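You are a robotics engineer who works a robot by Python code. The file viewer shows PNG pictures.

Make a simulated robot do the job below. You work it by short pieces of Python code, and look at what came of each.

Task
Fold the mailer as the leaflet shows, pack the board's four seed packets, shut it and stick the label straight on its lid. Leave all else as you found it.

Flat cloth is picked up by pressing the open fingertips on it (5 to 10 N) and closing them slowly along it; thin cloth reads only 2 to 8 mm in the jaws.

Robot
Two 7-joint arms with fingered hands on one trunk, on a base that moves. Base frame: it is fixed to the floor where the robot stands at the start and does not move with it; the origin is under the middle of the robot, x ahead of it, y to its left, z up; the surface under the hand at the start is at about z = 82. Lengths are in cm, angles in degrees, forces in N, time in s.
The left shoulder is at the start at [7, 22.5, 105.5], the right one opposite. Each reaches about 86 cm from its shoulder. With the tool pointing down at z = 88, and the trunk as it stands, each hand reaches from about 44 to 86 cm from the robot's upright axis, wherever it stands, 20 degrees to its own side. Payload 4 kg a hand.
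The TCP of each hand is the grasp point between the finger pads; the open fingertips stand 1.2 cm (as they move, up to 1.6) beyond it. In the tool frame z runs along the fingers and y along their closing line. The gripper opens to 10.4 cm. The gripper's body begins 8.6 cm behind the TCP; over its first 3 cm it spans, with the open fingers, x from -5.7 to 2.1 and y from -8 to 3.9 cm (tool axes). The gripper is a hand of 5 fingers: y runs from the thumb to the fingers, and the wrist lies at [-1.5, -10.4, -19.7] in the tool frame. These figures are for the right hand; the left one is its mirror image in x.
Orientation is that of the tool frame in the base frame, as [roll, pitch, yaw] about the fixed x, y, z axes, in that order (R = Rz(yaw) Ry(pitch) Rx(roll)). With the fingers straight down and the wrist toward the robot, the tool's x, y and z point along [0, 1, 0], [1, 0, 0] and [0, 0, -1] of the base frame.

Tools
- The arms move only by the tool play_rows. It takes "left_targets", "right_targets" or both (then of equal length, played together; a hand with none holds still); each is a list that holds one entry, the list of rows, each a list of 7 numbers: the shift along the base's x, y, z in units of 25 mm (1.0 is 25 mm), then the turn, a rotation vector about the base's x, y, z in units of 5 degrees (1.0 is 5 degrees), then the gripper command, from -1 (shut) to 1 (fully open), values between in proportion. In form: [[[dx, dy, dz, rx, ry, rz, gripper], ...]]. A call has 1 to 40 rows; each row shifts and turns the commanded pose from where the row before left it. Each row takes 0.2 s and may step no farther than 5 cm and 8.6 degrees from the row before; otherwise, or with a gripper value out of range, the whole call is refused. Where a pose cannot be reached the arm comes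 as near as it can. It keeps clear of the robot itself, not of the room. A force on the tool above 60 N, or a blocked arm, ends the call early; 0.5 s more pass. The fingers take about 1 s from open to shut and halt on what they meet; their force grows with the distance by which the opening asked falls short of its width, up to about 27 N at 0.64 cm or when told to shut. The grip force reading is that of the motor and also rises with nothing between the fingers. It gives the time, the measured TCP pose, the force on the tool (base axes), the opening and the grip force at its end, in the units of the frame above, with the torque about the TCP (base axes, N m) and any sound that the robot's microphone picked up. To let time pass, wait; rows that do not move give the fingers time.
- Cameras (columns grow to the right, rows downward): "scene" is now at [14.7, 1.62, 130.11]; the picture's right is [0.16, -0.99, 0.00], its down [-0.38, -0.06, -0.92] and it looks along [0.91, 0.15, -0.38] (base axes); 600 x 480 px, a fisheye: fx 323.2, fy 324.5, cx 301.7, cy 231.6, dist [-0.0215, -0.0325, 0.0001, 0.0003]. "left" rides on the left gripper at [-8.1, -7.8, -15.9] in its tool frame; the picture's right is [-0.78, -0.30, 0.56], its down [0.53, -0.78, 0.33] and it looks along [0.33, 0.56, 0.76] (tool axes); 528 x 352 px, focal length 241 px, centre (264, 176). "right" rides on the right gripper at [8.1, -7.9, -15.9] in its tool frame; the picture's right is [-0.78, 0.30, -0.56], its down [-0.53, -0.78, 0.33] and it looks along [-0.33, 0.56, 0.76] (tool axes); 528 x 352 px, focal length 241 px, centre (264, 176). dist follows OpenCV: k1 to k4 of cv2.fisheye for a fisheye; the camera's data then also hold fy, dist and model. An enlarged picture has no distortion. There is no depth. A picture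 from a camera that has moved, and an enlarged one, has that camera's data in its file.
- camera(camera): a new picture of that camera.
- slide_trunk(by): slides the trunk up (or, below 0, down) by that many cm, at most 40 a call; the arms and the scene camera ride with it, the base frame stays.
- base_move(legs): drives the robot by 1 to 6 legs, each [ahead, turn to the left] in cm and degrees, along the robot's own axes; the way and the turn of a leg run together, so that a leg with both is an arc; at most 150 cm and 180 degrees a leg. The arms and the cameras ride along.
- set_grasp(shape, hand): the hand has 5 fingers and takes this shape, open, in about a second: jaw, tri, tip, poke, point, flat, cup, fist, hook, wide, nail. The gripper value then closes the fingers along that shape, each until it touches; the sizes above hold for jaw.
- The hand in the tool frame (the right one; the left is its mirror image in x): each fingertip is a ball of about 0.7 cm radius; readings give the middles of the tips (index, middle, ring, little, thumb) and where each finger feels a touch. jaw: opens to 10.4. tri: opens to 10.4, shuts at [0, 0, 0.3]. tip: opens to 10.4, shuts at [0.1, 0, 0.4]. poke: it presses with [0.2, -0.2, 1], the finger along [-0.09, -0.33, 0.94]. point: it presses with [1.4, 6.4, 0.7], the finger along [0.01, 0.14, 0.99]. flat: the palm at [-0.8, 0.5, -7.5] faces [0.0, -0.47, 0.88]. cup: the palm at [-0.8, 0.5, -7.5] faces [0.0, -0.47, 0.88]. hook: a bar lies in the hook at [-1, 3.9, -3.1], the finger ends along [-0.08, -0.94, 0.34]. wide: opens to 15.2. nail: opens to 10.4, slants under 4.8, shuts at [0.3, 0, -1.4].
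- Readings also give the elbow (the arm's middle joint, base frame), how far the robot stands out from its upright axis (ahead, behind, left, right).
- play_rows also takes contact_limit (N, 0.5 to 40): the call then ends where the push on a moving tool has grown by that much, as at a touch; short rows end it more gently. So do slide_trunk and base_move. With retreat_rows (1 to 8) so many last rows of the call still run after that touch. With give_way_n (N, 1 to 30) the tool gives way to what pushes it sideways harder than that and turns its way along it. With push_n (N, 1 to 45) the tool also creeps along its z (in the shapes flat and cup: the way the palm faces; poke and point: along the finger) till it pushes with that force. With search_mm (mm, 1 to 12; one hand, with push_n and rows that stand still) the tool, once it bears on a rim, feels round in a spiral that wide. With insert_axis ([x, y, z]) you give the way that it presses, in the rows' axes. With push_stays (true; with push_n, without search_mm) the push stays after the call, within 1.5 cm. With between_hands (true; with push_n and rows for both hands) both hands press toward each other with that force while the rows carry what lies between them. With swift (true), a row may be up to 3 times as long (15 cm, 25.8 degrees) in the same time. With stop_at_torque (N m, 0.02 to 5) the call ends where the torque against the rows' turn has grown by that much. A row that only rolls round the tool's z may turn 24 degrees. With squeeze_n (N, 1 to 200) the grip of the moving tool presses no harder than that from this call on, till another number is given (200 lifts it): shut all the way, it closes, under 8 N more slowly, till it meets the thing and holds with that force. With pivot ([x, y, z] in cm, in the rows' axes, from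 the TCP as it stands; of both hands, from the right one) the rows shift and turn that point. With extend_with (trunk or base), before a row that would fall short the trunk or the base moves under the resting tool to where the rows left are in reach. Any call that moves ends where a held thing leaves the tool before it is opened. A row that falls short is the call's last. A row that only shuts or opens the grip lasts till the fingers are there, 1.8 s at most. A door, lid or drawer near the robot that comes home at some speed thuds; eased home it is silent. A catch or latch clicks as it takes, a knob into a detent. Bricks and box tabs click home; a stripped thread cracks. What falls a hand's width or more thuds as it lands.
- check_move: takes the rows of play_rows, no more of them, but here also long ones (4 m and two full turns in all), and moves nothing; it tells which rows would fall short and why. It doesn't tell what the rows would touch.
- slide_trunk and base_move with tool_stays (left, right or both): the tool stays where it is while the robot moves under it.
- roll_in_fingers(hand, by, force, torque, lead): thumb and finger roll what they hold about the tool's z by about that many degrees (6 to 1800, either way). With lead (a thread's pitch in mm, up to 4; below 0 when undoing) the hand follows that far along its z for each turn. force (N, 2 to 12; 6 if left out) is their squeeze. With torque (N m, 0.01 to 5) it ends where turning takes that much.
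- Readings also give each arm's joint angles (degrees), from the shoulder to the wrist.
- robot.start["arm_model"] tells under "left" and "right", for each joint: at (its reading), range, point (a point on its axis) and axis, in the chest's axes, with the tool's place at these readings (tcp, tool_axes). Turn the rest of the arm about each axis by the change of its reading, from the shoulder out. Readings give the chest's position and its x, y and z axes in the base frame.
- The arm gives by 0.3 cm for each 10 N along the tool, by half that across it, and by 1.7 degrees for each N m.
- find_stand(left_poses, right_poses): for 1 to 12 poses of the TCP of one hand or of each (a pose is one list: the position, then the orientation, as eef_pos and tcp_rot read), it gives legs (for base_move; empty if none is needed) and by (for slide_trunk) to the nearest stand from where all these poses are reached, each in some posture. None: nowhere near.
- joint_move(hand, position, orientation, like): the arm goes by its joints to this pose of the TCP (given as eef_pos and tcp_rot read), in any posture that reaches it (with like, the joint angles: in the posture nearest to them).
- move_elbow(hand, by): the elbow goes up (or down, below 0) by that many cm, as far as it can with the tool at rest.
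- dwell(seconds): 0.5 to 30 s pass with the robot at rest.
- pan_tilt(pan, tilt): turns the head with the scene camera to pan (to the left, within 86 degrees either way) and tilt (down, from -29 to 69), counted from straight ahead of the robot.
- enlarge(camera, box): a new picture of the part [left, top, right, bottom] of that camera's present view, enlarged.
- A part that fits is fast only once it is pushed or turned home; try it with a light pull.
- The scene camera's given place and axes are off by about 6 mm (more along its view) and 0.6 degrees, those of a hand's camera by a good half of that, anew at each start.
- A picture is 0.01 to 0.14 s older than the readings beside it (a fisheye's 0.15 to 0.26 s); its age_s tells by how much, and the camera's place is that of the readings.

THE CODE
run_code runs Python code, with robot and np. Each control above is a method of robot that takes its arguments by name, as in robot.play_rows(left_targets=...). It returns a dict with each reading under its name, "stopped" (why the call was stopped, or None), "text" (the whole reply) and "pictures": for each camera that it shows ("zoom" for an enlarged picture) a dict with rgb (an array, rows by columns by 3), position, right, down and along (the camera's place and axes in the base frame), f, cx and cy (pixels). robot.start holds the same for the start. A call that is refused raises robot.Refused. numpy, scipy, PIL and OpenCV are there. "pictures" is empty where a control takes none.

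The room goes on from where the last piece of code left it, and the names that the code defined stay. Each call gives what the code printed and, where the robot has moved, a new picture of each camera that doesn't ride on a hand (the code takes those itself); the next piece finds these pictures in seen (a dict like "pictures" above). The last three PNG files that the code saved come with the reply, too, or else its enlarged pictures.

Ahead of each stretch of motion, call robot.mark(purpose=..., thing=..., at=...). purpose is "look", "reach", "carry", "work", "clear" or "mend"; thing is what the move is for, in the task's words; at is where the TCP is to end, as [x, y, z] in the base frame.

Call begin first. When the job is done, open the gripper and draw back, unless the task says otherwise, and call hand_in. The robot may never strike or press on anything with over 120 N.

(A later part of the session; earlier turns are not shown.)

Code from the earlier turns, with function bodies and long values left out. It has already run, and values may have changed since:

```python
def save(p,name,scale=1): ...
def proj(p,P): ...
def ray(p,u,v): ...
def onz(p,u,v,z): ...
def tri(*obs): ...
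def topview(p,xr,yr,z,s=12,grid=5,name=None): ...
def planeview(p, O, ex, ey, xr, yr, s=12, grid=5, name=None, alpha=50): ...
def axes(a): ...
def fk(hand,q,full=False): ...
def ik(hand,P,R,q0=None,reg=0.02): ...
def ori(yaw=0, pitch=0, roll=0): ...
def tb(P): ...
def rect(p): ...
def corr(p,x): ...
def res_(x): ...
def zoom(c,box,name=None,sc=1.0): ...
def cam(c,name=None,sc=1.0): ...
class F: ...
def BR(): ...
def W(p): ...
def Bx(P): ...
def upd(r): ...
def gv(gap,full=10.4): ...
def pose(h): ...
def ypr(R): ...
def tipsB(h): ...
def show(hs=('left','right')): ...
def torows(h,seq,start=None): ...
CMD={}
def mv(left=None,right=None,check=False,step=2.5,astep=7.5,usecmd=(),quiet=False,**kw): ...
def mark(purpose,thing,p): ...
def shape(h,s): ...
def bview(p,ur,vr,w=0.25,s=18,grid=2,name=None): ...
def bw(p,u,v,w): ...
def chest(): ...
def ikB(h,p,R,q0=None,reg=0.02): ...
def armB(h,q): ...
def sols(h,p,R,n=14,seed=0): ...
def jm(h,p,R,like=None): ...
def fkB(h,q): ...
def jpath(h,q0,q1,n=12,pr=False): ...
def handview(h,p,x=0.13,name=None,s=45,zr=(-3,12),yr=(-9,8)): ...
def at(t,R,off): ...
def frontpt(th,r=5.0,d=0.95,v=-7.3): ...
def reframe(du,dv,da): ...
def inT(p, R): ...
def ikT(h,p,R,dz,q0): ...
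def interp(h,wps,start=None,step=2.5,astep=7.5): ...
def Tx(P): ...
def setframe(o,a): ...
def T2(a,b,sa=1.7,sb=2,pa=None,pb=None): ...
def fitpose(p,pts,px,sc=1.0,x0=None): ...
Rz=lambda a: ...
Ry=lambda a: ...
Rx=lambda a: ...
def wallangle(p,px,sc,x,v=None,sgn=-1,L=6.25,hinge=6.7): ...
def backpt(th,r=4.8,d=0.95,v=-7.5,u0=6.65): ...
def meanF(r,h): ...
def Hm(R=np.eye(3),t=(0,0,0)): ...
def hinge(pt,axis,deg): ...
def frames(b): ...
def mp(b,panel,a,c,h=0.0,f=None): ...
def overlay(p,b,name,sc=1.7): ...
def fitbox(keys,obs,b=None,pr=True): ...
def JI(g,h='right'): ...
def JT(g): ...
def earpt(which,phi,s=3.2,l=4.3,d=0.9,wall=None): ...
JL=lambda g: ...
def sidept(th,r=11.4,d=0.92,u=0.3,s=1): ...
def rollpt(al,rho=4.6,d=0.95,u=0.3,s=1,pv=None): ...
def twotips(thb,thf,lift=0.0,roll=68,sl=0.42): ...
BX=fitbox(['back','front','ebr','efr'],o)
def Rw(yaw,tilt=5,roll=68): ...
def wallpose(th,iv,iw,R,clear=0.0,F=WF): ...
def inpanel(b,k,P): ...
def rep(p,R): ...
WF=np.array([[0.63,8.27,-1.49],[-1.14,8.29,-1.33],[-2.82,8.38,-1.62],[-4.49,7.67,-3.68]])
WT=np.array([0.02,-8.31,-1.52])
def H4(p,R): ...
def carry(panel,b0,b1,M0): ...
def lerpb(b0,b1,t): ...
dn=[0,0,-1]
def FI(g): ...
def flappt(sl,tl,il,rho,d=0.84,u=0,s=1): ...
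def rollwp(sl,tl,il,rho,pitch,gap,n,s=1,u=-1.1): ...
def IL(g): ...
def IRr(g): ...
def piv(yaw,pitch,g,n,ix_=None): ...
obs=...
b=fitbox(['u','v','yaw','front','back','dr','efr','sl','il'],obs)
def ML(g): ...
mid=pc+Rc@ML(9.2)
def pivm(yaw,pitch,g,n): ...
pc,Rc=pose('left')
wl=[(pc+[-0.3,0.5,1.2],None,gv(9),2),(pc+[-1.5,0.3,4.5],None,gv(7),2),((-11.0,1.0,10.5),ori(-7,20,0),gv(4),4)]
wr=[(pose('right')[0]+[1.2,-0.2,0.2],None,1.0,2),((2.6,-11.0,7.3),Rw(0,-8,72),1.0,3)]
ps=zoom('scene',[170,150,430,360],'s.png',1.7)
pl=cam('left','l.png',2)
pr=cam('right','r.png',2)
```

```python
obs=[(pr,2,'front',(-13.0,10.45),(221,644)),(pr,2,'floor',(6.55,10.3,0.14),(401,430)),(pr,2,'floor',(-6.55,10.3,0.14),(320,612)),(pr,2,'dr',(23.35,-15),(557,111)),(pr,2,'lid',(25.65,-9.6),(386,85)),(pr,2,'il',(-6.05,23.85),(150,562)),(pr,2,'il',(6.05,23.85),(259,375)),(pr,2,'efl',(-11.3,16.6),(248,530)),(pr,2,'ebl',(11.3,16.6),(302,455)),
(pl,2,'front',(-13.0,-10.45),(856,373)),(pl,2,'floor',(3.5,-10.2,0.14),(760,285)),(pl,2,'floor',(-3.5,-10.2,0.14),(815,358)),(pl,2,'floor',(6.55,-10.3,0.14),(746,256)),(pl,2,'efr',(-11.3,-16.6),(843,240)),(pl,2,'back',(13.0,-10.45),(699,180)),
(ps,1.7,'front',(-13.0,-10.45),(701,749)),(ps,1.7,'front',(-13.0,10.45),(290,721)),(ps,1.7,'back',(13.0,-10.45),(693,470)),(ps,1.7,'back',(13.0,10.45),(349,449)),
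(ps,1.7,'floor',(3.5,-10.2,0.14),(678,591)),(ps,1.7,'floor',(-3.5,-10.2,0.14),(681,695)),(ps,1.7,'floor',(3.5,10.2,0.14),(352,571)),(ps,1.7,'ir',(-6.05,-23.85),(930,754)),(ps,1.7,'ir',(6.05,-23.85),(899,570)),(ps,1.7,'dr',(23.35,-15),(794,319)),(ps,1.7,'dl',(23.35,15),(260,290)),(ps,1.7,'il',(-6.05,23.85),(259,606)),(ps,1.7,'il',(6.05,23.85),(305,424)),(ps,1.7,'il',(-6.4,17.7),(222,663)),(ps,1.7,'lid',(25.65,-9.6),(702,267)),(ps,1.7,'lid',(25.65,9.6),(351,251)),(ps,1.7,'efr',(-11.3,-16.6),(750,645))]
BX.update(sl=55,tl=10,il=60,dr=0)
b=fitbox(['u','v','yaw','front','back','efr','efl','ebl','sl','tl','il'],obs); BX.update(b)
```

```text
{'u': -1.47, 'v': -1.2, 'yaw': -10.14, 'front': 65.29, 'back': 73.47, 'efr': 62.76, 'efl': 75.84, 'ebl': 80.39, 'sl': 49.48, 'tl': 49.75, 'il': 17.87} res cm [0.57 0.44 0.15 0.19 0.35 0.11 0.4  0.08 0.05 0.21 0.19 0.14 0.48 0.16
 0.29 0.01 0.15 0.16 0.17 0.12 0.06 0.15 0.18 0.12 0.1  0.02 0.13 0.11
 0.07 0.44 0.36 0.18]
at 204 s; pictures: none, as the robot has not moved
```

```python
RLp=ori(BX['yaw']-2,90-BX['front'],0)
P1=mp(BX,'front',-6.7-3.1,0.5,0.4); P0=mp(BX,'front',-6.7-7.0,0.5,0.3)
print(P0,P1)
mark('mend','front wall of the mailer',P1)
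Rr=Rw(-6,-10,72); pw0=at((10.9,-9.6,6.2),Rr,WF[0])
r=mv(left=[(P0,RLp,gv(3.5),3),(P1,RLp,gv(2.5),3),(None,None,-1,1),(None,None,None,1)],right=[(pw0,Rr,1.0,5)])
b0=dict(BX); b1=dict(BX); b1.update(u=0.2,v=0,yaw=-3.0,front=88)
M0=H4(*CMD['left']); wl=[]
for t in np.linspace(0,1,8)[1:]:
    p,R=carry('front',b0,lerpb(b0,b1,t),M0); wl.append((p-[0,0,0.3*t],R,None,1))
pw=at((8.5,-9.4,5.85),Rr,WF[0])
mark('mend','front and back walls of the mailer',wl[-1][0])
r=mv(left=wl+[(None,None,None,3)],right=[(None,None,None,4),(pw,Rr,None,4)],usecmd=('left',))
BX.update(b1)
ps=zoom('scene',[170,150,430,360],'s.png',1.7); pl=cam('left','l.png',2); pr=cam('right','r.png',2)
```

```text
[-10.58720207   0.94254169   6.62443657] [-8.89293967  0.63940731  3.12335324]
t 207.5 stopped: None
  > left_mean force: [0.06, -0.11, -0.03]
  > left_touch: [[-0.62, -0.18, 0.43], [1.17, -0.39, 0.23], [2.72, -0.64, -0.04], -, [0.0, -0.57, 0.24]]
  > right_mean force: [0.58, -0.41, 0.0]
  > left joints allow a turn about the tool's z of: [320.0, -50.0]
  > right joints allow a turn about the tool's z of: [0.0, 0.0]
 left: p [-9.24  0.78  3.04] ypr [-12.5  24.5   0. ] F [-0.1 -1.3 -0.8] gap 0.0 gf 26.9 idx [-9.02  0.15  2.71] thumb [-10.09   0.85   2.47] q [  0  19 -54 126 -37 -71  53]
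 right: p [ 2.81 -7.38  6.76] ypr [-33.4 -28.9  69.4] F [-0.2 -0.6 -0.1] gap 15.19 gf 0.1 idx [10.91 -9.5   6.47] thumb [-5.47 -7.95  8.65] q [ 29  42 -53  96  84 -18  48]
t 210.5 stopped: None
  > left_mean force: [-0.31, -0.05, 1.0]
  > left_touch: [[-0.56, -0.24, 0.38], [0.54, -0.3, 0.37], [2.65, -0.47, 0.15], -, [0.01, -0.67, 0.14]]
  > right_mean force: [0.35, -0.43, 0.33]
  > left joints allow a turn about the tool's z of: [260.0, -40.0]
  > right joints allow a turn about the tool's z of: [170.0, 0.0]
 left: p [-6.62  0.87  2.99] ypr [-5.1  2.1 -0.8] F [ 1.2 -1.2  3.4] gap 0.0 gf 26.9 idx [-6.61  0.28  2.58] thumb [-7.7   0.93  2.83] q [ 13  10 -46 120 -12 -95  46]
 right: p [ 0.37 -7.37  6.13] ypr [-34.3 -29.9  69.5] F [ 0.3  0.7 -1.2] gap 15.19 gf 0.0 idx [ 8.58 -9.47  5.69] thumb [-7.9  -7.95  8.05] q [ 26  44 -53 100  80 -16  51]
at 210 s; pictures: scene, s.png, l.png, r.png
```

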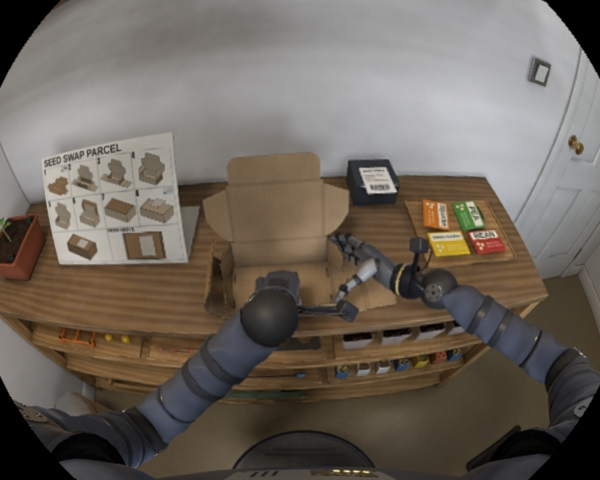

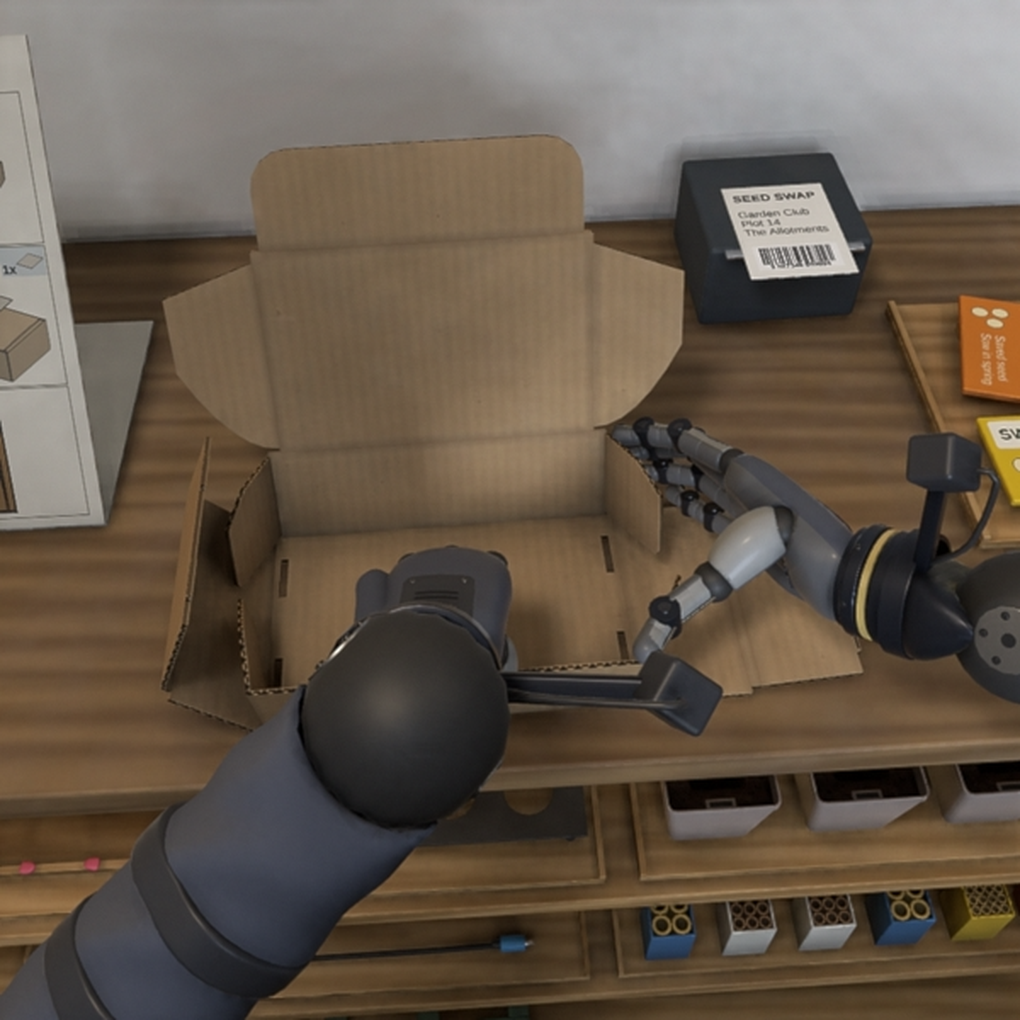

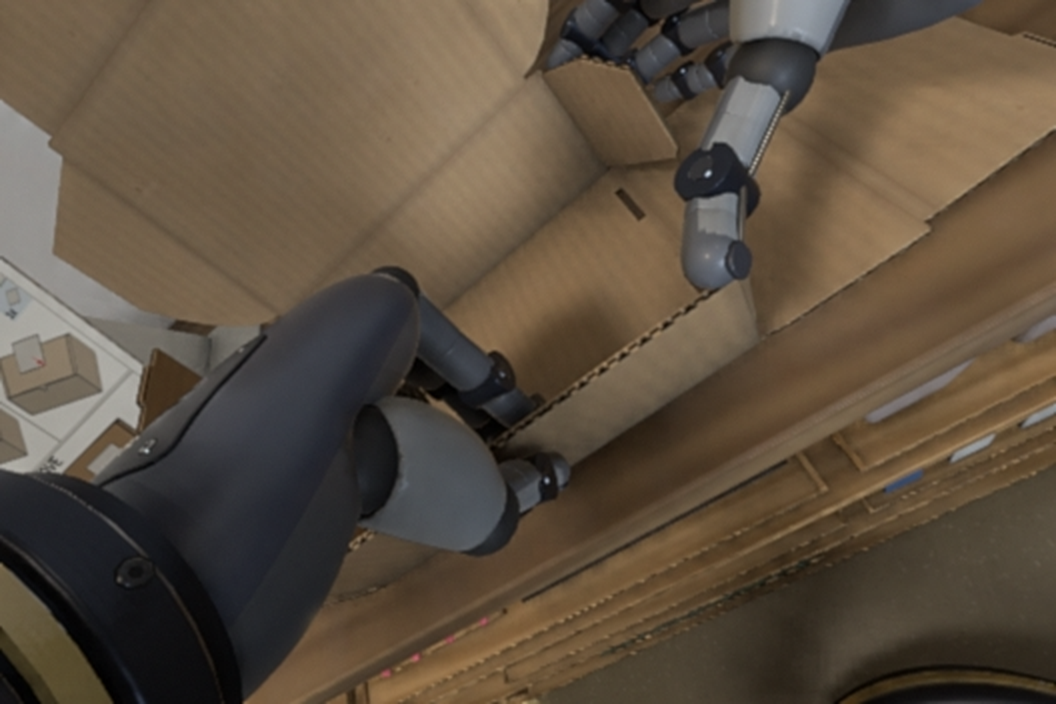

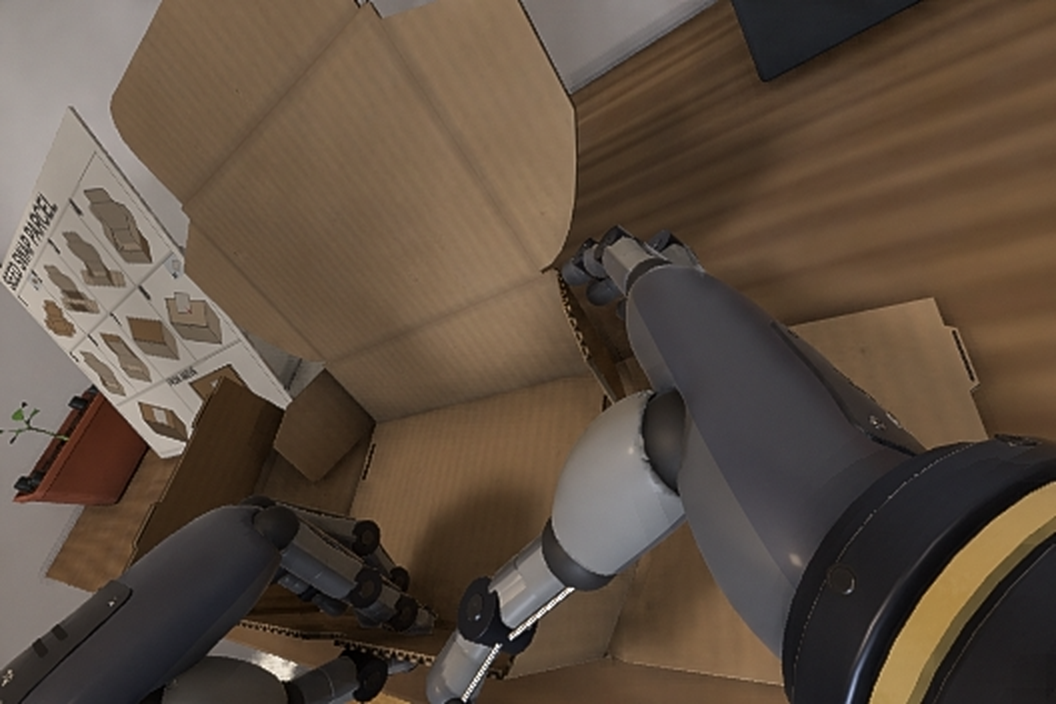

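```python
obs=[(pr,2,'floor',(6.55,10.3,0.14),(377,421)),(pr,2,'floor',(3.5,10.2,0.14),(368,462)),(pr,2,'lid',(25.65,-9.6),(370,3)),(pr,2,'il',(6.05,23.85),(222,377)),(pr,2,'back',(13.0,-10.45),(559,272)),(pr,2,'back',(13.0,10.45),(322,369)),(pr,2,'floor',(-6.7,-10.6,0),(610,656)),
(pl,2,'floor',(3.5,-10.2,0.14),(630,204)),(pl,2,'floor',(6.55,-10.3,0.14),(608,167)),(pl,2,'back',(13.0,-10.45),(541,73)),(pl,2,'floor',(-6.8,-10.6,-0.14),(762,339)),(pl,2,'dl',(23.35,15),(54,254)),
(ps,1.7,'front',(-13.0,10.45),(247,692)),(ps,1.7,'back',(13.0,-10.45),(607,433)),(ps,1.7,'back',(13.0,10.45),(270,455)),
(ps,1.7,'floor',(3.5,-10.2,0.14),(607,553)),(ps,1.7,'floor',(3.5,10.2,0.14),(284,578)),(ps,1.7,'ir',(-6.05,-23.85),(862,672)),(ps,1.7,'dr',(23.35,-15),(683,270)),(ps,1.7,'dl',(23.35,15),(163,301)),(ps,1.7,'il',(-6.05,23.85),(186,624)),(ps,1.7,'il',(6.05,23.85),(209,437)),(ps,1.7,'il',(-6.4,17.7),(164,688)),(ps,1.7,'lid',(25.65,-9.6),(592,232)),(ps,1.7,'lid',(25.65,9.6),(251,251)),(ps,1.7,'ebr',(11.3,-16.6),(661,501))]
b=fitbox(['u','v','yaw','front','back','ebr','sl','tl','il'],obs); BX.update(b)
print([np.round(inpanel(BX,'back',t),2) for t in tipsB('right')[:3]], np.round(inpanel(BX,'front',tipsB('right')[4]),2))
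print([np.round(inpanel(BX,'front',t),2) for t in tipsB('left')])
```

```text
{'u': 0.04, 'v': 2.27, 'yaw': -0.68, 'front': 82.48, 'back': 69.52, 'ebr': 67.57, 'sl': 46.56, 'tl': 42.85, 'il': 23.1} res cm [0.34 0.08 0.27 0.01 0.15 0.25 0.23 0.18 0.31 0.5  0.16 0.88 0.05 0.28
 0.25 0.14 0.09 0.19 0.16 0.13 0.03 0.05 0.07 0.21 0.27 0.21]
[array([ 12.59, -11.64,   0.1 ]), array([ 10.9 , -11.92,  -0.11]), array([  9.44, -12.79,  -0.36])] [-14.69 -10.32  -0.08]
[array([-9.11, -2.07,  0.39]), array([-9.3 , -0.73,  0.59]), array([-9.46,  1.29,  0.61]), array([-10.59,   2.72,   1.07]), array([-9.5 , -1.43, -0.67])]
at 210 s; pictures: none, as the robot has not moved
```

```python
reframe(BX['u'],BX['v'],BX['yaw']); BX.update(u=0,v=0,yaw=0)
for p,sc,px in ((pl,2,(709,293)),(pl,2,(600,371)),(ps,1.7,(575,668)),(ps,1.7,(275,690)),(pr,2,(400,656)),(pr,2,(270,627))):
    P=Bx(onz(p,px[0]/sc,px[1]/sc,82+6.4)); print(np.round(P,2), round(90-np.degrees(np.arcsin((-6.7-P[0])/6.3)),1))
print(CMD['left'][0],pose('left')[0],CMD['right'][0],pose('right')[0])
```

```text
[-7.57 -9.75  6.4 ] 82.1
[-7.59 -5.95  6.4 ] 81.9
[-7.62 -6.48  6.4 ] 81.6
[-7.54  9.06  6.4 ] 82.4
[-7.43 -5.53  6.4 ] 83.3
[-7.3   4.38  6.4 ] 84.6
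[-6.20075135 -1.51163563  2.95207136] [-6.64632841 -1.48102308  2.99      ] [ 0.41402311 -9.58215414  6.24256722] [ 0.43761325 -9.64029821  6.13      ]
at 210 s; pictures: none, as the robot has not moved
```

```python
pc,Rc=pose('left'); BX['front']=82
pl1=pc+[0,0,-0.6]; pl2=pc+[0.42,0,-0.62]; Rl2=Ry(4.5)@Rc; print(ypr(Rl2))
Rr=Rw(-6,-8.5,72)
wr=[(at((10.3,-11.7,5.7),Rr,WF[0]),Rr,1.0,2),(at((10.2,-9.3,5.7),Rr,WF[0]),Rr,1.0,2),(at((7.85,-9.3,5.75),Rr,WF[0]),Rr,1.0,4),(None,None,None,2)]
print(wr[2][0]+Rr@WT)
wl=[(pl1,None,None,2),(pl2,Rl2,None,3)]
mv(left=wl,right=wr,check=True)
mark('mend','front and back walls of the mailer',wr[2][0])
r=mv(left=wl,right=wr)
ps=zoom('scene',[170,150,430,360],'s.png',1.7); pl=cam('left','l.png',2); pr=cam('right','r.png',2)
```

```text
[-4.3 -2.4 -1.1]
[-8.56465802 -7.79297746  7.63607663]
10 rows: every row is in reach
left fingertips at the last pose, as now bent (base frame): [[50.9, 26.9, 83.9], [51.4, 28.2, 84.1], [52.0, 30.1, 84.3], [52.8, 31.3, 85.5], [50.0, 27.8, 84.2]]
right fingertips at the last pose, as now bent (base frame): [[62.2, 15.9, 87.8], [61.8, 15.7, 86.1], [61.3, 15.0, 84.7], [59.6, 13.1, 83.7], [46.8, 22.2, 89.7]]
t 212.6 stopped: None
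  > left_mean force: [-1.28, 1.73, 11.46]
  > left_touch: [[-0.68, -0.3, 0.38], [0.54, -0.39, 0.49], [2.72, -0.67, 0.01], -, [-0.02, -0.68, 0.06]]
  > right_mean force: [1.86, -4.05, -0.08]
  > right_touch: [[1.03, 7.3, -3.09], -, [-2.68, 7.98, -1.67], -, -]
  > left joints allow a turn about the tool's z of: [250.0, -40.0]
  > right joints allow a turn about the tool's z of: [160.0, 0.0]
 left: p [-6.38 -1.55  3.01] ypr [-4.4 -2.1 -1.2] F [-1.   1.3 11.8] gap 0.0 gf 27.3 idx [-6.29 -2.    2.77] thumb [-7.58 -1.49  2.9 ] q [ 16   9 -45 118  -7 -97  46]
 right: p [-0.33 -7.29  6.09] ypr [-30.8 -25.9  70.4] F [ 2.8 -3.7 -0.8] gap 15.18 gf 0.0 idx [ 7.87 -9.43  5.88] thumb [-8.65 -7.84  7.77] q [ 22  40 -50 102  65 -17  62]
at 213 s; pictures: scene, s.png, l.png, r.png
```

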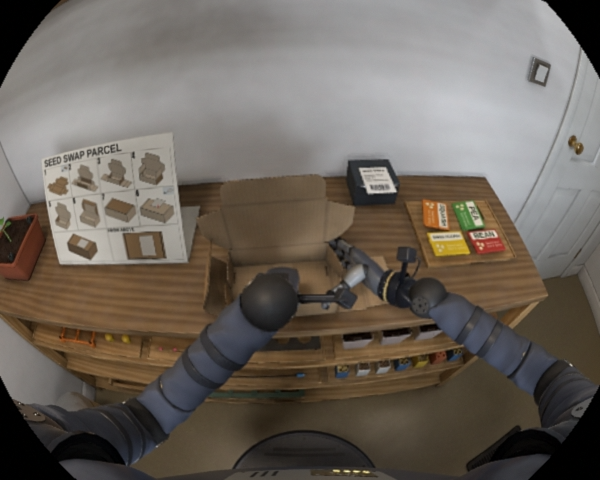

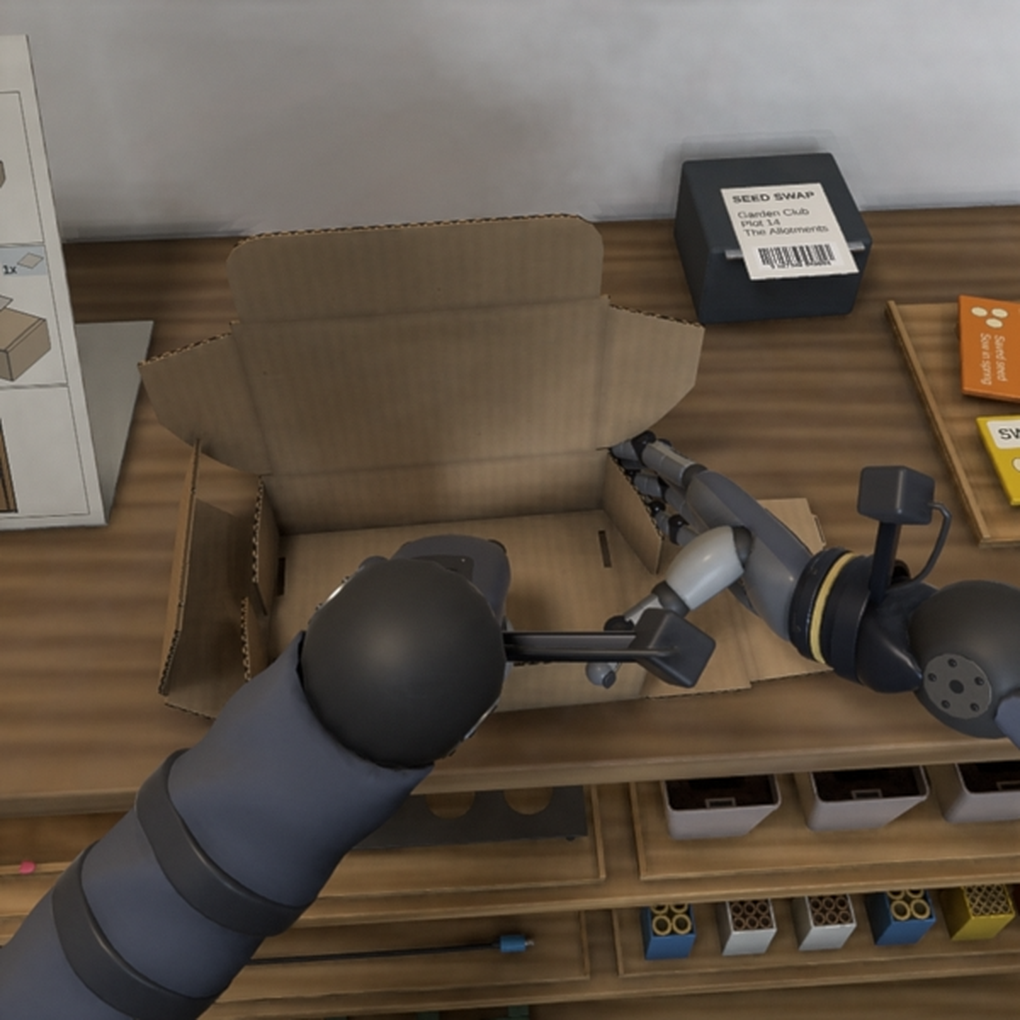

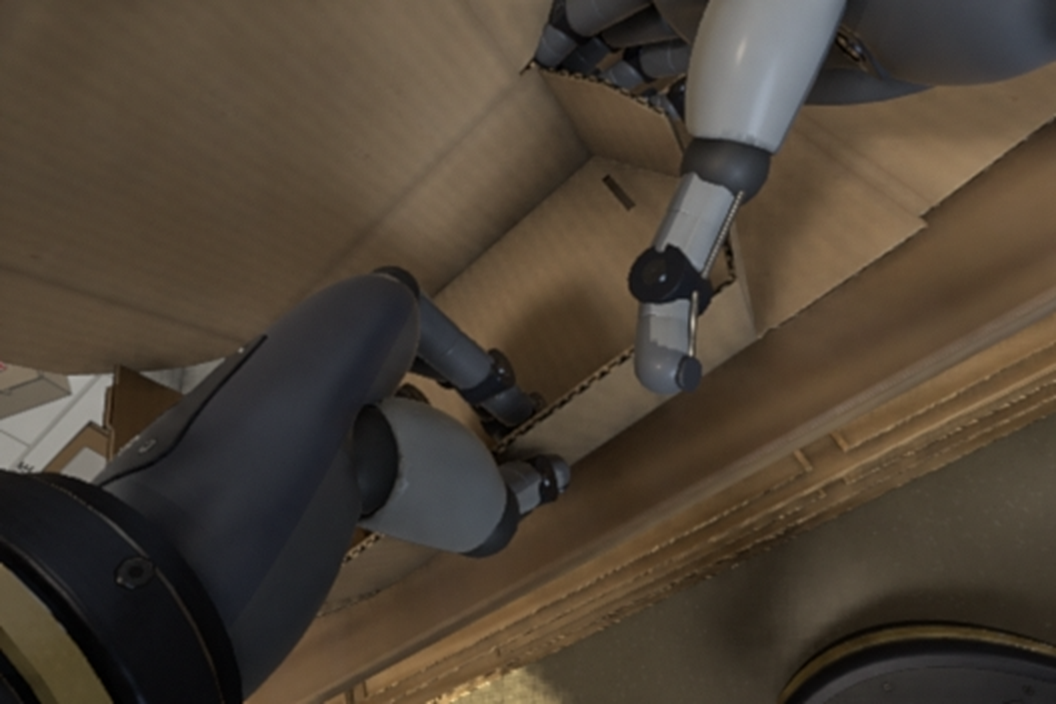

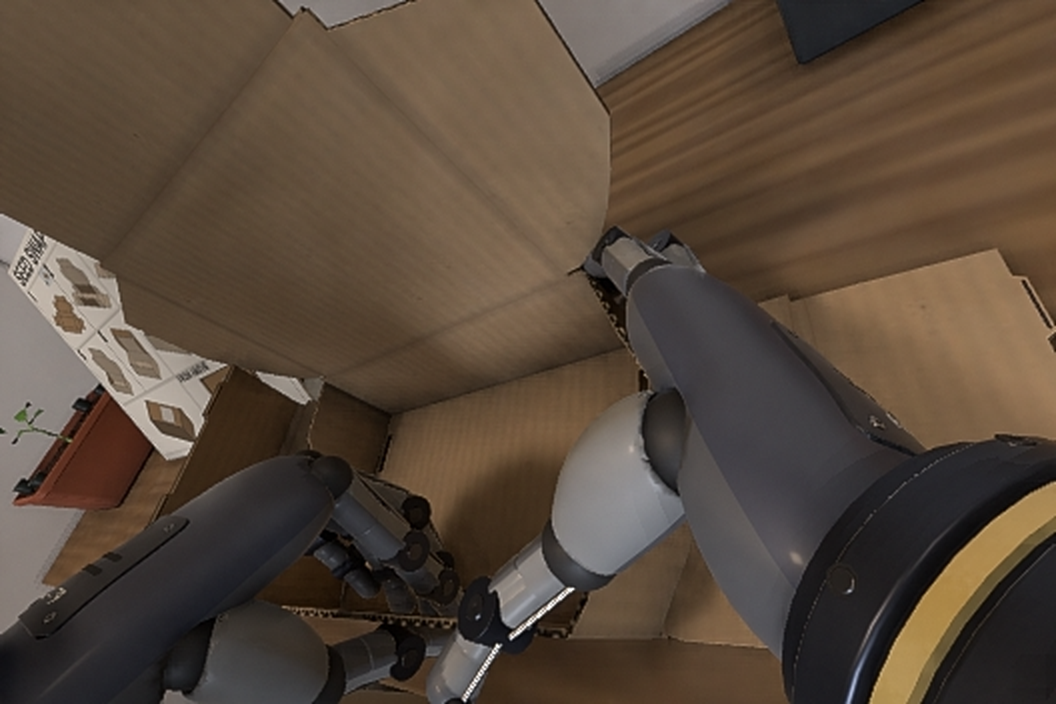

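```python
obs=[(pr,2,'floor',(6.55,10.3,0.14),(392,414)),(pr,2,'lid',(25.65,-9.6),(303,9)),(pr,2,'il',(6.05,23.85),(233,364)),(pr,2,'back',(13.0,-10.45),(585,272)),(pr,2,'back',(13.0,10.45),(322,380)),(pr,2,'floor',(-6.7,-10.6,0),(667,637)),(pr,2,'front',(-13.0,-10.45),(568,634)),
(pl,2,'floor',(3.5,-10.2,0.14),(619,192)),(pl,2,'floor',(6.55,-10.3,0.14),(594,155)),(pl,2,'back',(13.0,-10.45),(535,66)),(pl,2,'floor',(-6.8,-10.6,-0.14),(759,336)),(pl,2,'front',(-13.0,-10.45),(732,279)),
(ps,1.7,'back',(13.0,-10.45),(609,452)),(ps,1.7,'back',(13.0,10.45),(261,481)),(ps,1.7,'front',(-13.0,10.45),(248,683)),
(ps,1.7,'floor',(3.5,-10.2,0.14),(605,549)),(ps,1.7,'floor',(3.5,10.2,0.14),(281,576)),(ps,1.7,'dr',(23.35,-15),(703,326)),(ps,1.7,'dl',(23.35,15),(138,366)),(ps,1.7,'il',(-6.05,23.85),(181,626)),(ps,1.7,'il',(6.05,23.85),(199,440)),(ps,1.7,'il',(-6.4,17.7),(159,691)),(ps,1.7,'lid',(25.65,-9.6),(608,296)),(ps,1.7,'lid',(25.65,9.6),(231,323))]
b=fitbox(['u','v','yaw','front','back','sl','il'],obs); BX.update(b)
print([np.round(inpanel(BX,'back',t),2) for t in tipsB('right')[:3]], np.round(inpanel(BX,'front',tipsB('right')[4]),2))
```

```text
{'u': 0.16, 'v': 0.1, 'yaw': 0.92, 'front': 84.8, 'back': 91.21, 'sl': 45.21, 'il': 22.02} res cm [0.56 1.19 0.57 0.22 0.37 0.03 0.1  0.14 0.41 0.26 0.14 0.05 0.21 0.26
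 0.2  0.05 0.05 0.16 0.12 0.19 0.15 0.16 0.22 0.28]
[array([12.42, -9.65, -0.98]), array([10.77, -9.92, -0.58]), array([  9.44, -10.87,  -0.46])] [-14.5   -7.79  -1.54]
at 213 s; pictures: none, as the robot has not moved
```

```python
Rr=Rw(-6,-6.5,72); pz=at((7.9,-9.5,5.7),Rr,WF[0]); print(pz,pz+Rr@WT)
mark('mend','front and back walls of the mailer',pz)
r=mv(right=[(pz,Rr,1.0,2)],quiet=True)
r=mv(right=[(None,None,None,6),(pz+[0.3,0,0],None,None,3),(None,None,None,3)],push_n=11,insert_axis=dn,push_stays=True,usecmd=('right',))
ps=zoom('scene',[170,150,430,360],'s.png',1.7); pl=cam('left','l.png',2); pr=cam('right','r.png',2)
print(np.round(tipsB('right'),2))
```

```text
[-0.26334476 -7.4128711   5.58340092] [-8.57013502 -7.98714659  7.00970498]
t 216.4 stopped: None
  > left_mean force: [1.98, -0.91, 10.04]
  > left_touch: [[-0.58, -0.31, 0.4], [0.99, -0.37, 0.19], [2.57, -0.65, 0.09], -, [-0.03, -0.68, 0.04]]
  > right_mean force: [-2.24, -0.04, 11.59]
  > right_still pressing with: 11
  > right_touch: [[0.76, 7.05, -2.77], -, -, -, [-0.72, -6.47, -2.67]]
  > right joints allow a turn about the tool's z of: [160.0, 0.0]
 right: p [-0.04 -7.36  5.39] ypr [-27.4 -22.7  70.2] F [-1.8 -0.4 11.2] gap 15.14 gf 0.1 idx [ 8.11 -9.38  5.34] thumb [-8.43 -7.99  7.03] q [ 23  40 -52 100  67 -15  59]
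[[  8.11  -9.38   5.34]
 [  7.85  -9.74   3.66]
 [  7.69 -10.68   2.15]
 [  6.67 -13.02   1.37]
 [ -8.43  -7.99   7.03]]
at 216 s; pictures: scene, s.png, l.png, r.png
```

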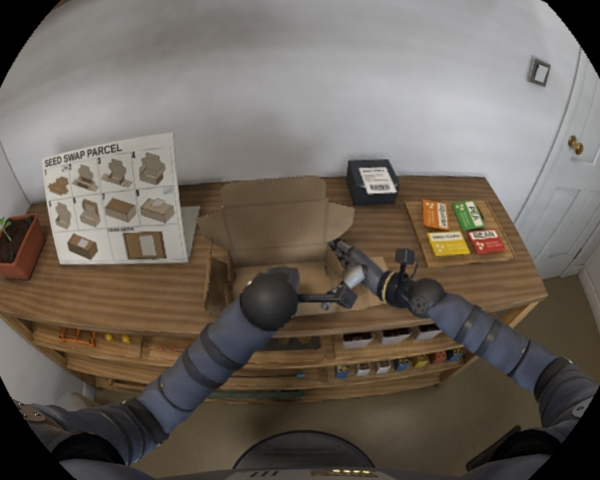

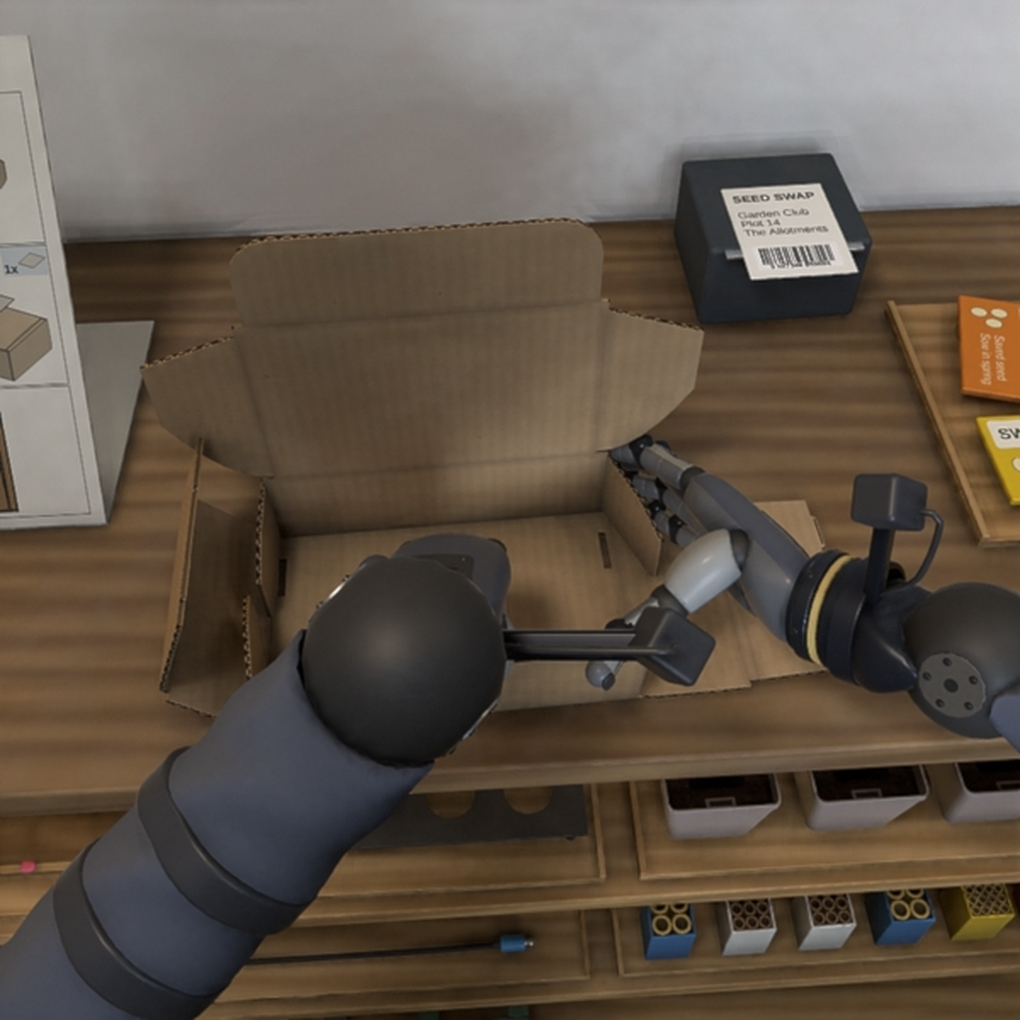

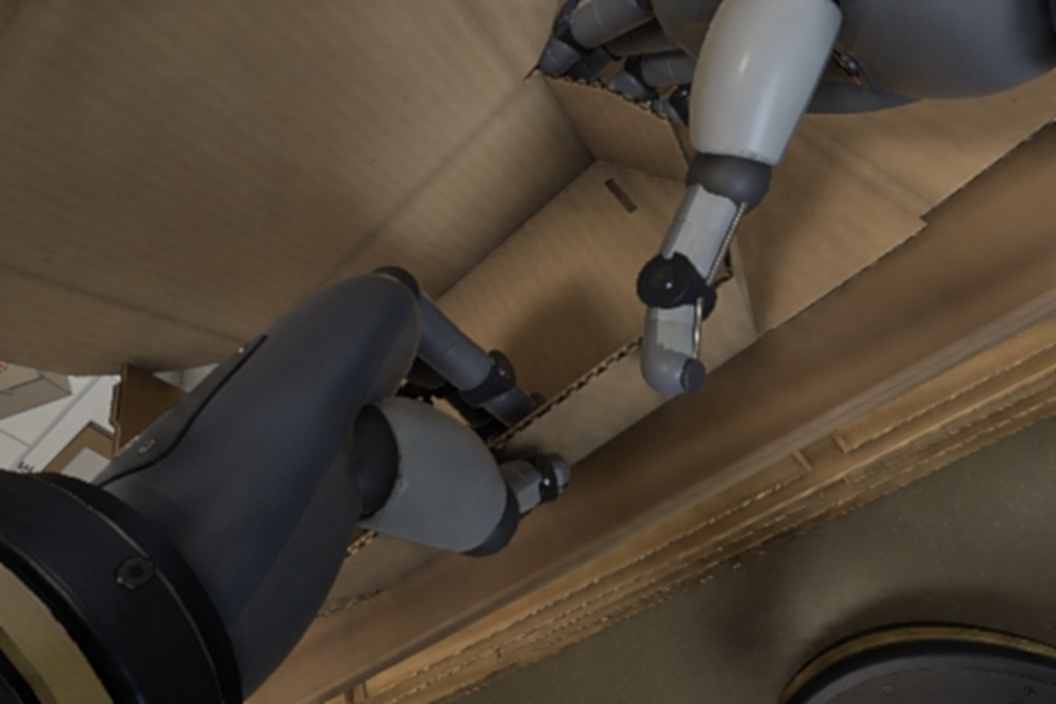

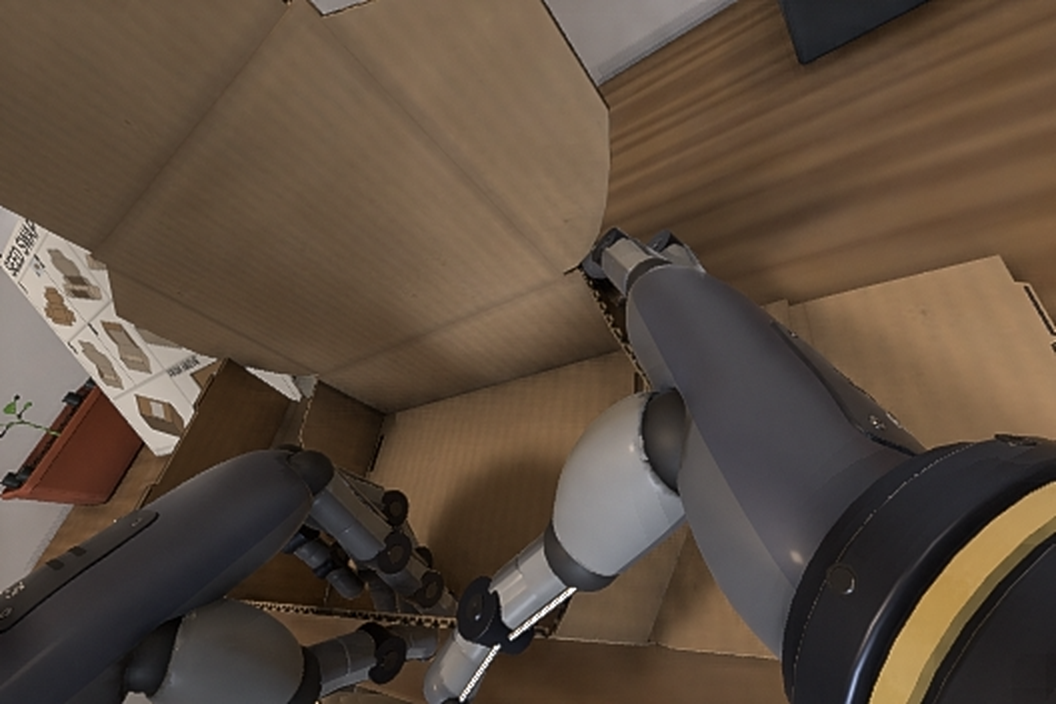

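```python
BX.update(front=87,back=91); yb=BX['yaw']
pL,RL0=pose('left')
R0=ori(-90+yb,25,0); t0=flappt(45,43,22,5.1,d=2.0,u=-1.1); p0=at(t0,R0,FI(5)); print(t0,p0)
wl=[(pL+[-0.3,0.0,0.5],None,gv(4),2),(pL+[-0.3,0.4,5.0],None,gv(5),2),((-6.0,4.5,13),ori(-28,6,0),gv(5),4),((-3,13,15),ori(-67,17,0),None,5),(p0+[0,0.0,4.0],ori(-88,24,0),None,3),(p0,R0,None,2)]
mark('reach','left side wall of the mailer',p0)
r=mv(left=wl)
show(['right'])
pr=cam('right','r0.png',2)
```

```text
[-1.1846687  15.45795681 10.68549407] [-1.23375268 18.50566289  9.65032336]
t 220.5 stopped: None
  > right_still pressing with: 11
  > right_touch: [[0.71, 7.37, -2.44], -, -, -, [-0.71, -6.52, -2.61]]
  > left joints allow a turn about the tool's z of: [120.0, -210.0]
 left: p [-0.98 18.51  9.05] ypr [-88.7  24.4   0.2] F [-0.2  0.2  0.3] gap 4.95 gf 0.1 idx [-1.5  15.48 10.04] thumb [-1.   21.44  7.44] q [ 18  44 -11  93 104 -82 -71]
t 220.5 stopped: None
  > right_still pressing with: 11
  > right_touch: [[0.71, 7.37, -2.44], -, -, -, [-0.71, -6.52, -2.61]]
  > left joints allow a turn about the tool's z of: [120.0, -210.0]
 right: p [-0.06 -7.22  5.36] ypr [-27.1 -22.4  70.3] F [ 0.2 -1.5 10. ] gap 15.12 gf 0.1 idx [ 8.09 -9.24  5.32] thumb [-8.34 -7.82  6.88] q [ 23  40 -53 101  67 -15  58]
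at 220 s; pictures: scene, r0.png
```

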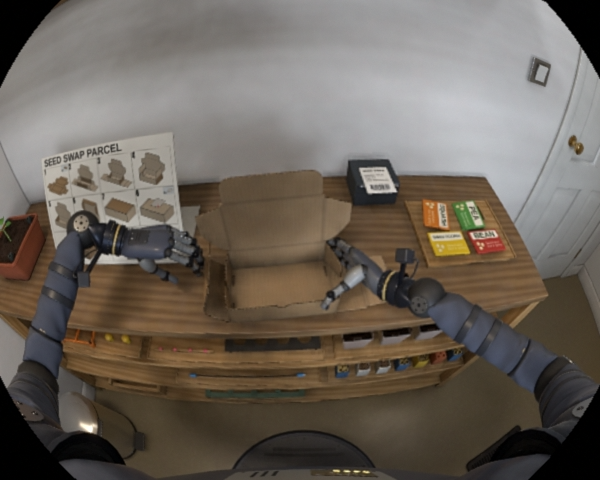

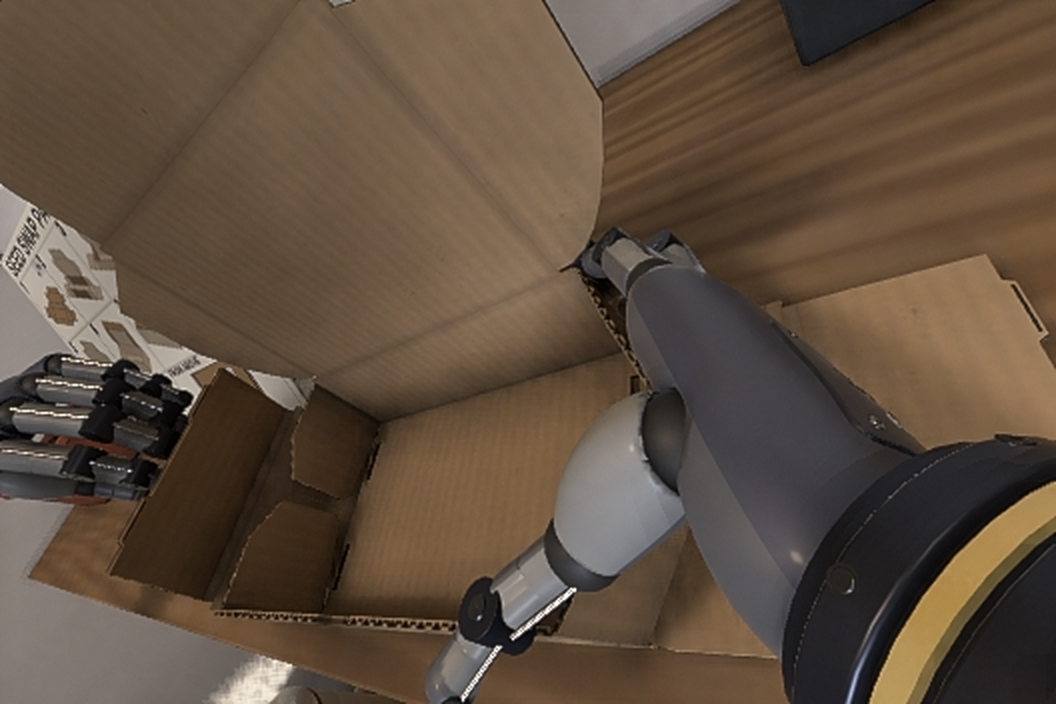

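```python
ps=zoom('scene',[170,150,430,360],'s.png',1.7); pl=cam('left','l.png',2)
```

```text
at 220 s; pictures: s.png, l.png
```

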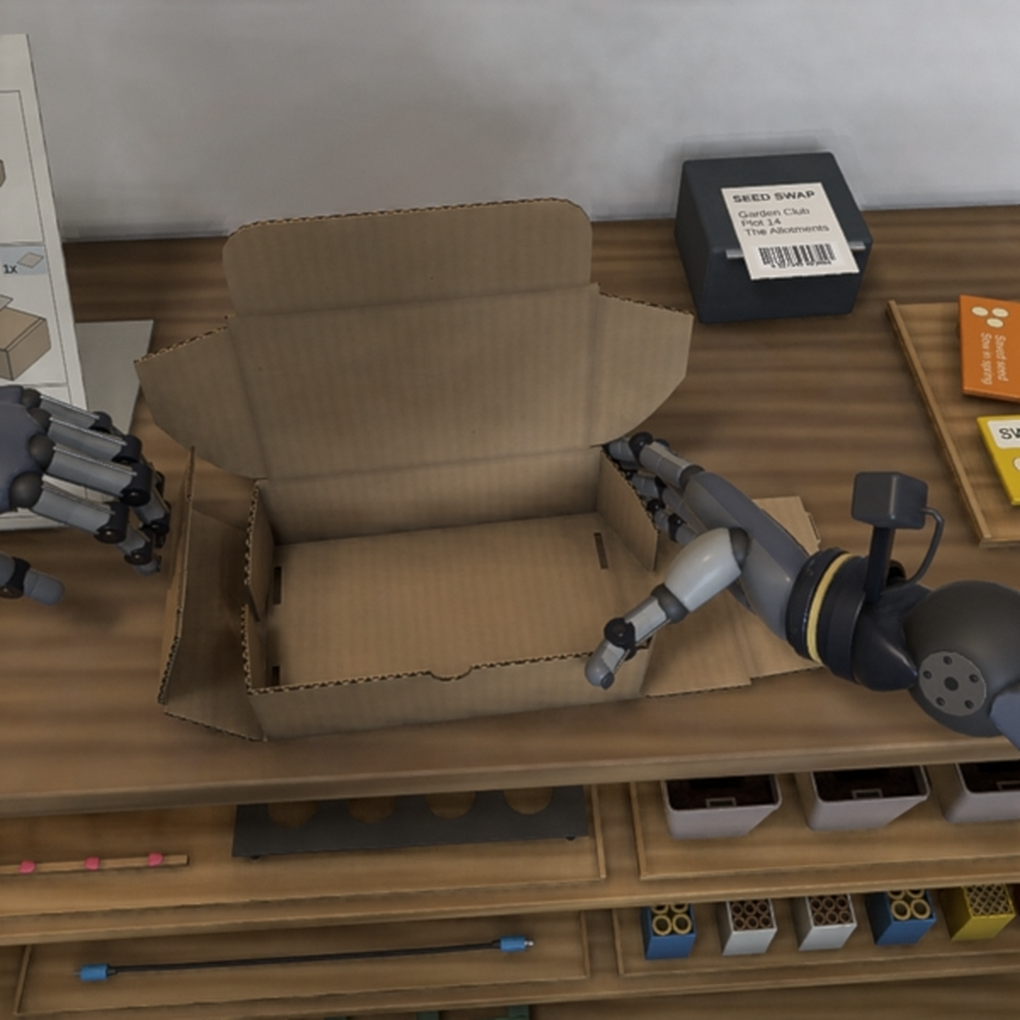

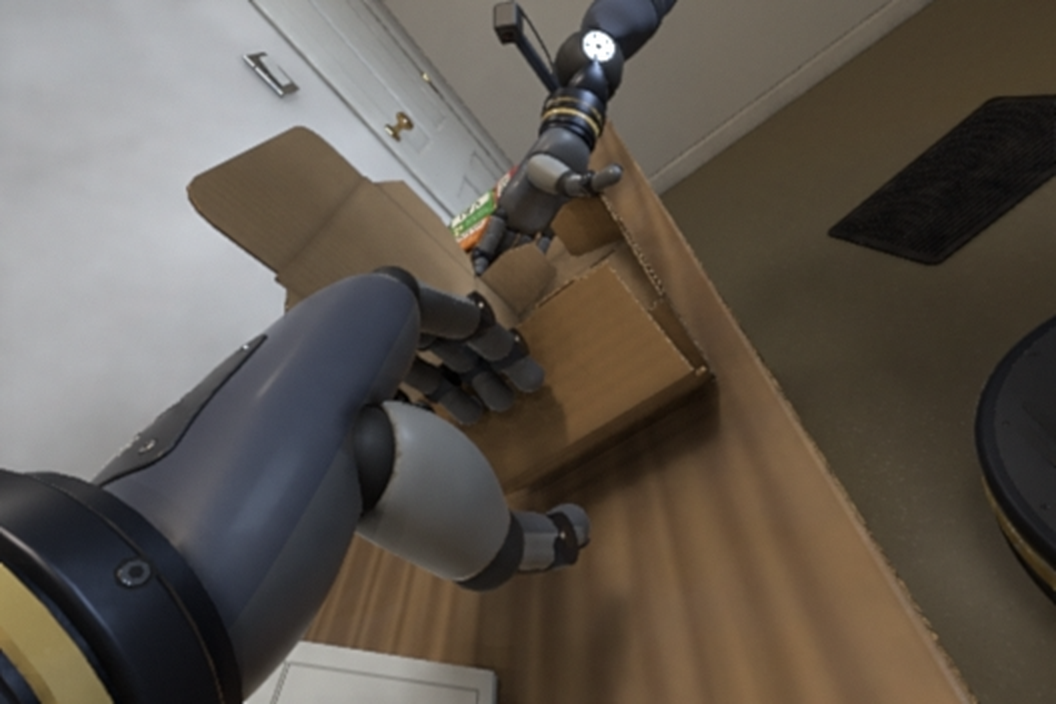

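```python
obs=[(pr,2,'floor',(6.55,10.3,0.14),(381,422)),(pr,2,'il',(6.05,23.85),(222,368)),(pr,2,'il',(-6.05,23.85),(108,572)),(pr,2,'back',(13.0,10.45),(315,381)),(pr,2,'floor',(-6.7,-10.6,0),(654,647)),(pr,2,'front',(-13.0,-10.45),(552,633)),(pr,2,'front',(-13.0,10.45),(216,613)),
(pl,2,'il',(-6.05,23.85),(606,262)),(pl,2,'il',(-6.4,17.7),(695,371)),
(ps,1.7,'back',(13.0,-10.45),(603,449)),(ps,1.7,'back',(13.0,10.45),(257,484)),(ps,1.7,'front',(-13.0,10.45),(249,692)),(ps,1.7,'floor',(-6.8,10.6,-0.14),(267,740)),(ps,1.7,'floor',(-6.8,-10.6,-0.14),(641,697)),
(ps,1.7,'floor',(3.5,-10.2,0.14),(601,551)),(ps,1.7,'floor',(3.5,10.2,0.14),(278,585)),(ps,1.7,'dr',(23.35,-15),(693,315)),(ps,1.7,'dl',(23.35,15),(134,364)),(ps,1.7,'il',(-6.05,23.85),(178,638)),(ps,1.7,'il',(6.05,23.85),(193,448)),(ps,1.7,'il',(-6.4,17.7),(159,702)),(ps,1.7,'lid',(25.65,-9.6),(597,284)),(ps,1.7,'lid',(25.65,9.6),(226,319))]
b=fitbox(['u','v','yaw','front','back','sl','tl','il'],obs); BX.update(b); yb=BX['yaw']
s0,t0_,i0=BX['sl'],BX['tl'],BX['il']
wl=[rollwp(*a) for a in [(s0,t0_,i0,5.0,25,5,2),(60,t0_+2,i0+3,4.85,24,5,2),(75,t0_+4,i0+6,4.7,22,5,2),(89,t0_+6,i0+10,4.55,20,5.3,2),(90,t0_+8,i0+16,4.45,19,5.3,1)]]
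for w in wl: print(np.round(w[0],2), np.round(w[0]+w[1]@FI(5.1),2))
```

```text
{'u': -0.14, 'v': 0.28, 'yaw': 2.21, 'front': 86.91, 'back': 88.52, 'sl': 45.92, 'tl': 35.46, 'il': 29.5} res cm [0.27 0.02 0.13 0.17 0.08 0.06 0.08 0.13 0.14 0.2  0.26 0.08 0.15 0.14
 0.12 0.13 0.12 0.09 0.22 0.19 0.06 0.28 0.21]
[-1.9  17.52  9.21] [-1.78 14.43 10.26]
[-1.79 14.66  9.47] [-1.67 11.55 10.47]
[-1.68 11.83  8.97] [-1.56  8.68  9.87]
[-1.6   9.65  7.69] [-1.48  6.48  8.47]
[-1.59  9.43  7.02] [-1.47  6.25  7.75]
at 220 s; pictures: none, as the robot has not moved
```

```python
mark('work','left side wall of the mailer',wl[-1][0])
r=mv(left=wl+[(None,None,None,2)])
show(['right'])
ps=zoom('scene',[170,150,430,360],'s.png',1.7); pl=cam('left','l.png',2); pr=cam('right','r.png',2)
```

```text
t 223.6 stopped: None
  > left_mean force: [-0.04, 0.32, 0.99]
  > left_touch: [-, [1.11, 3.34, 1.19], -, -, -]
  > right_mean force: [-0.47, -0.26, 10.43]
  > right_still pressing with: 11
  > right_touch: [[0.71, 7.36, -2.37], -, -, -, [-0.67, -6.52, -2.75]]
  > left joints allow a turn about the tool's z of: [140.0, -140.0]
 left: p [-1.66  9.26  6.92] ypr [-88.1  19.1  -0.2] F [ 1.  -0.8  0.5] gap 5.3 gf 0.0 idx [-2.15  5.93  7.55] thumb [-1.82 12.37  5.5 ] q [ 22  37 -22  99  90 -74 -59]
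t 223.6 stopped: None
  > left_mean force: [-0.04, 0.32, 0.99]
  > left_touch: [-, [1.11, 3.34, 1.19], -, -, -]
  > right_mean force: [-0.47, -0.26, 10.43]
  > right_still pressing with: 11
  > right_touch: [[0.71, 7.36, -2.37], -, -, -, [-0.67, -6.52, -2.75]]
  > left joints allow a turn about the tool's z of: [140.0, -140.0]
 right: p [-0.07 -7.22  5.34] ypr [-27.2 -22.5  70.3] F [ 0.1 -1.5 12.7] gap 15.16 gf 0.1 idx [ 8.   -9.18  5.27] thumb [-8.46 -7.79  6.87] q [ 23  40 -53 101  67 -15  58]
at 224 s; pictures: scene, s.png, l.png, r.png
```

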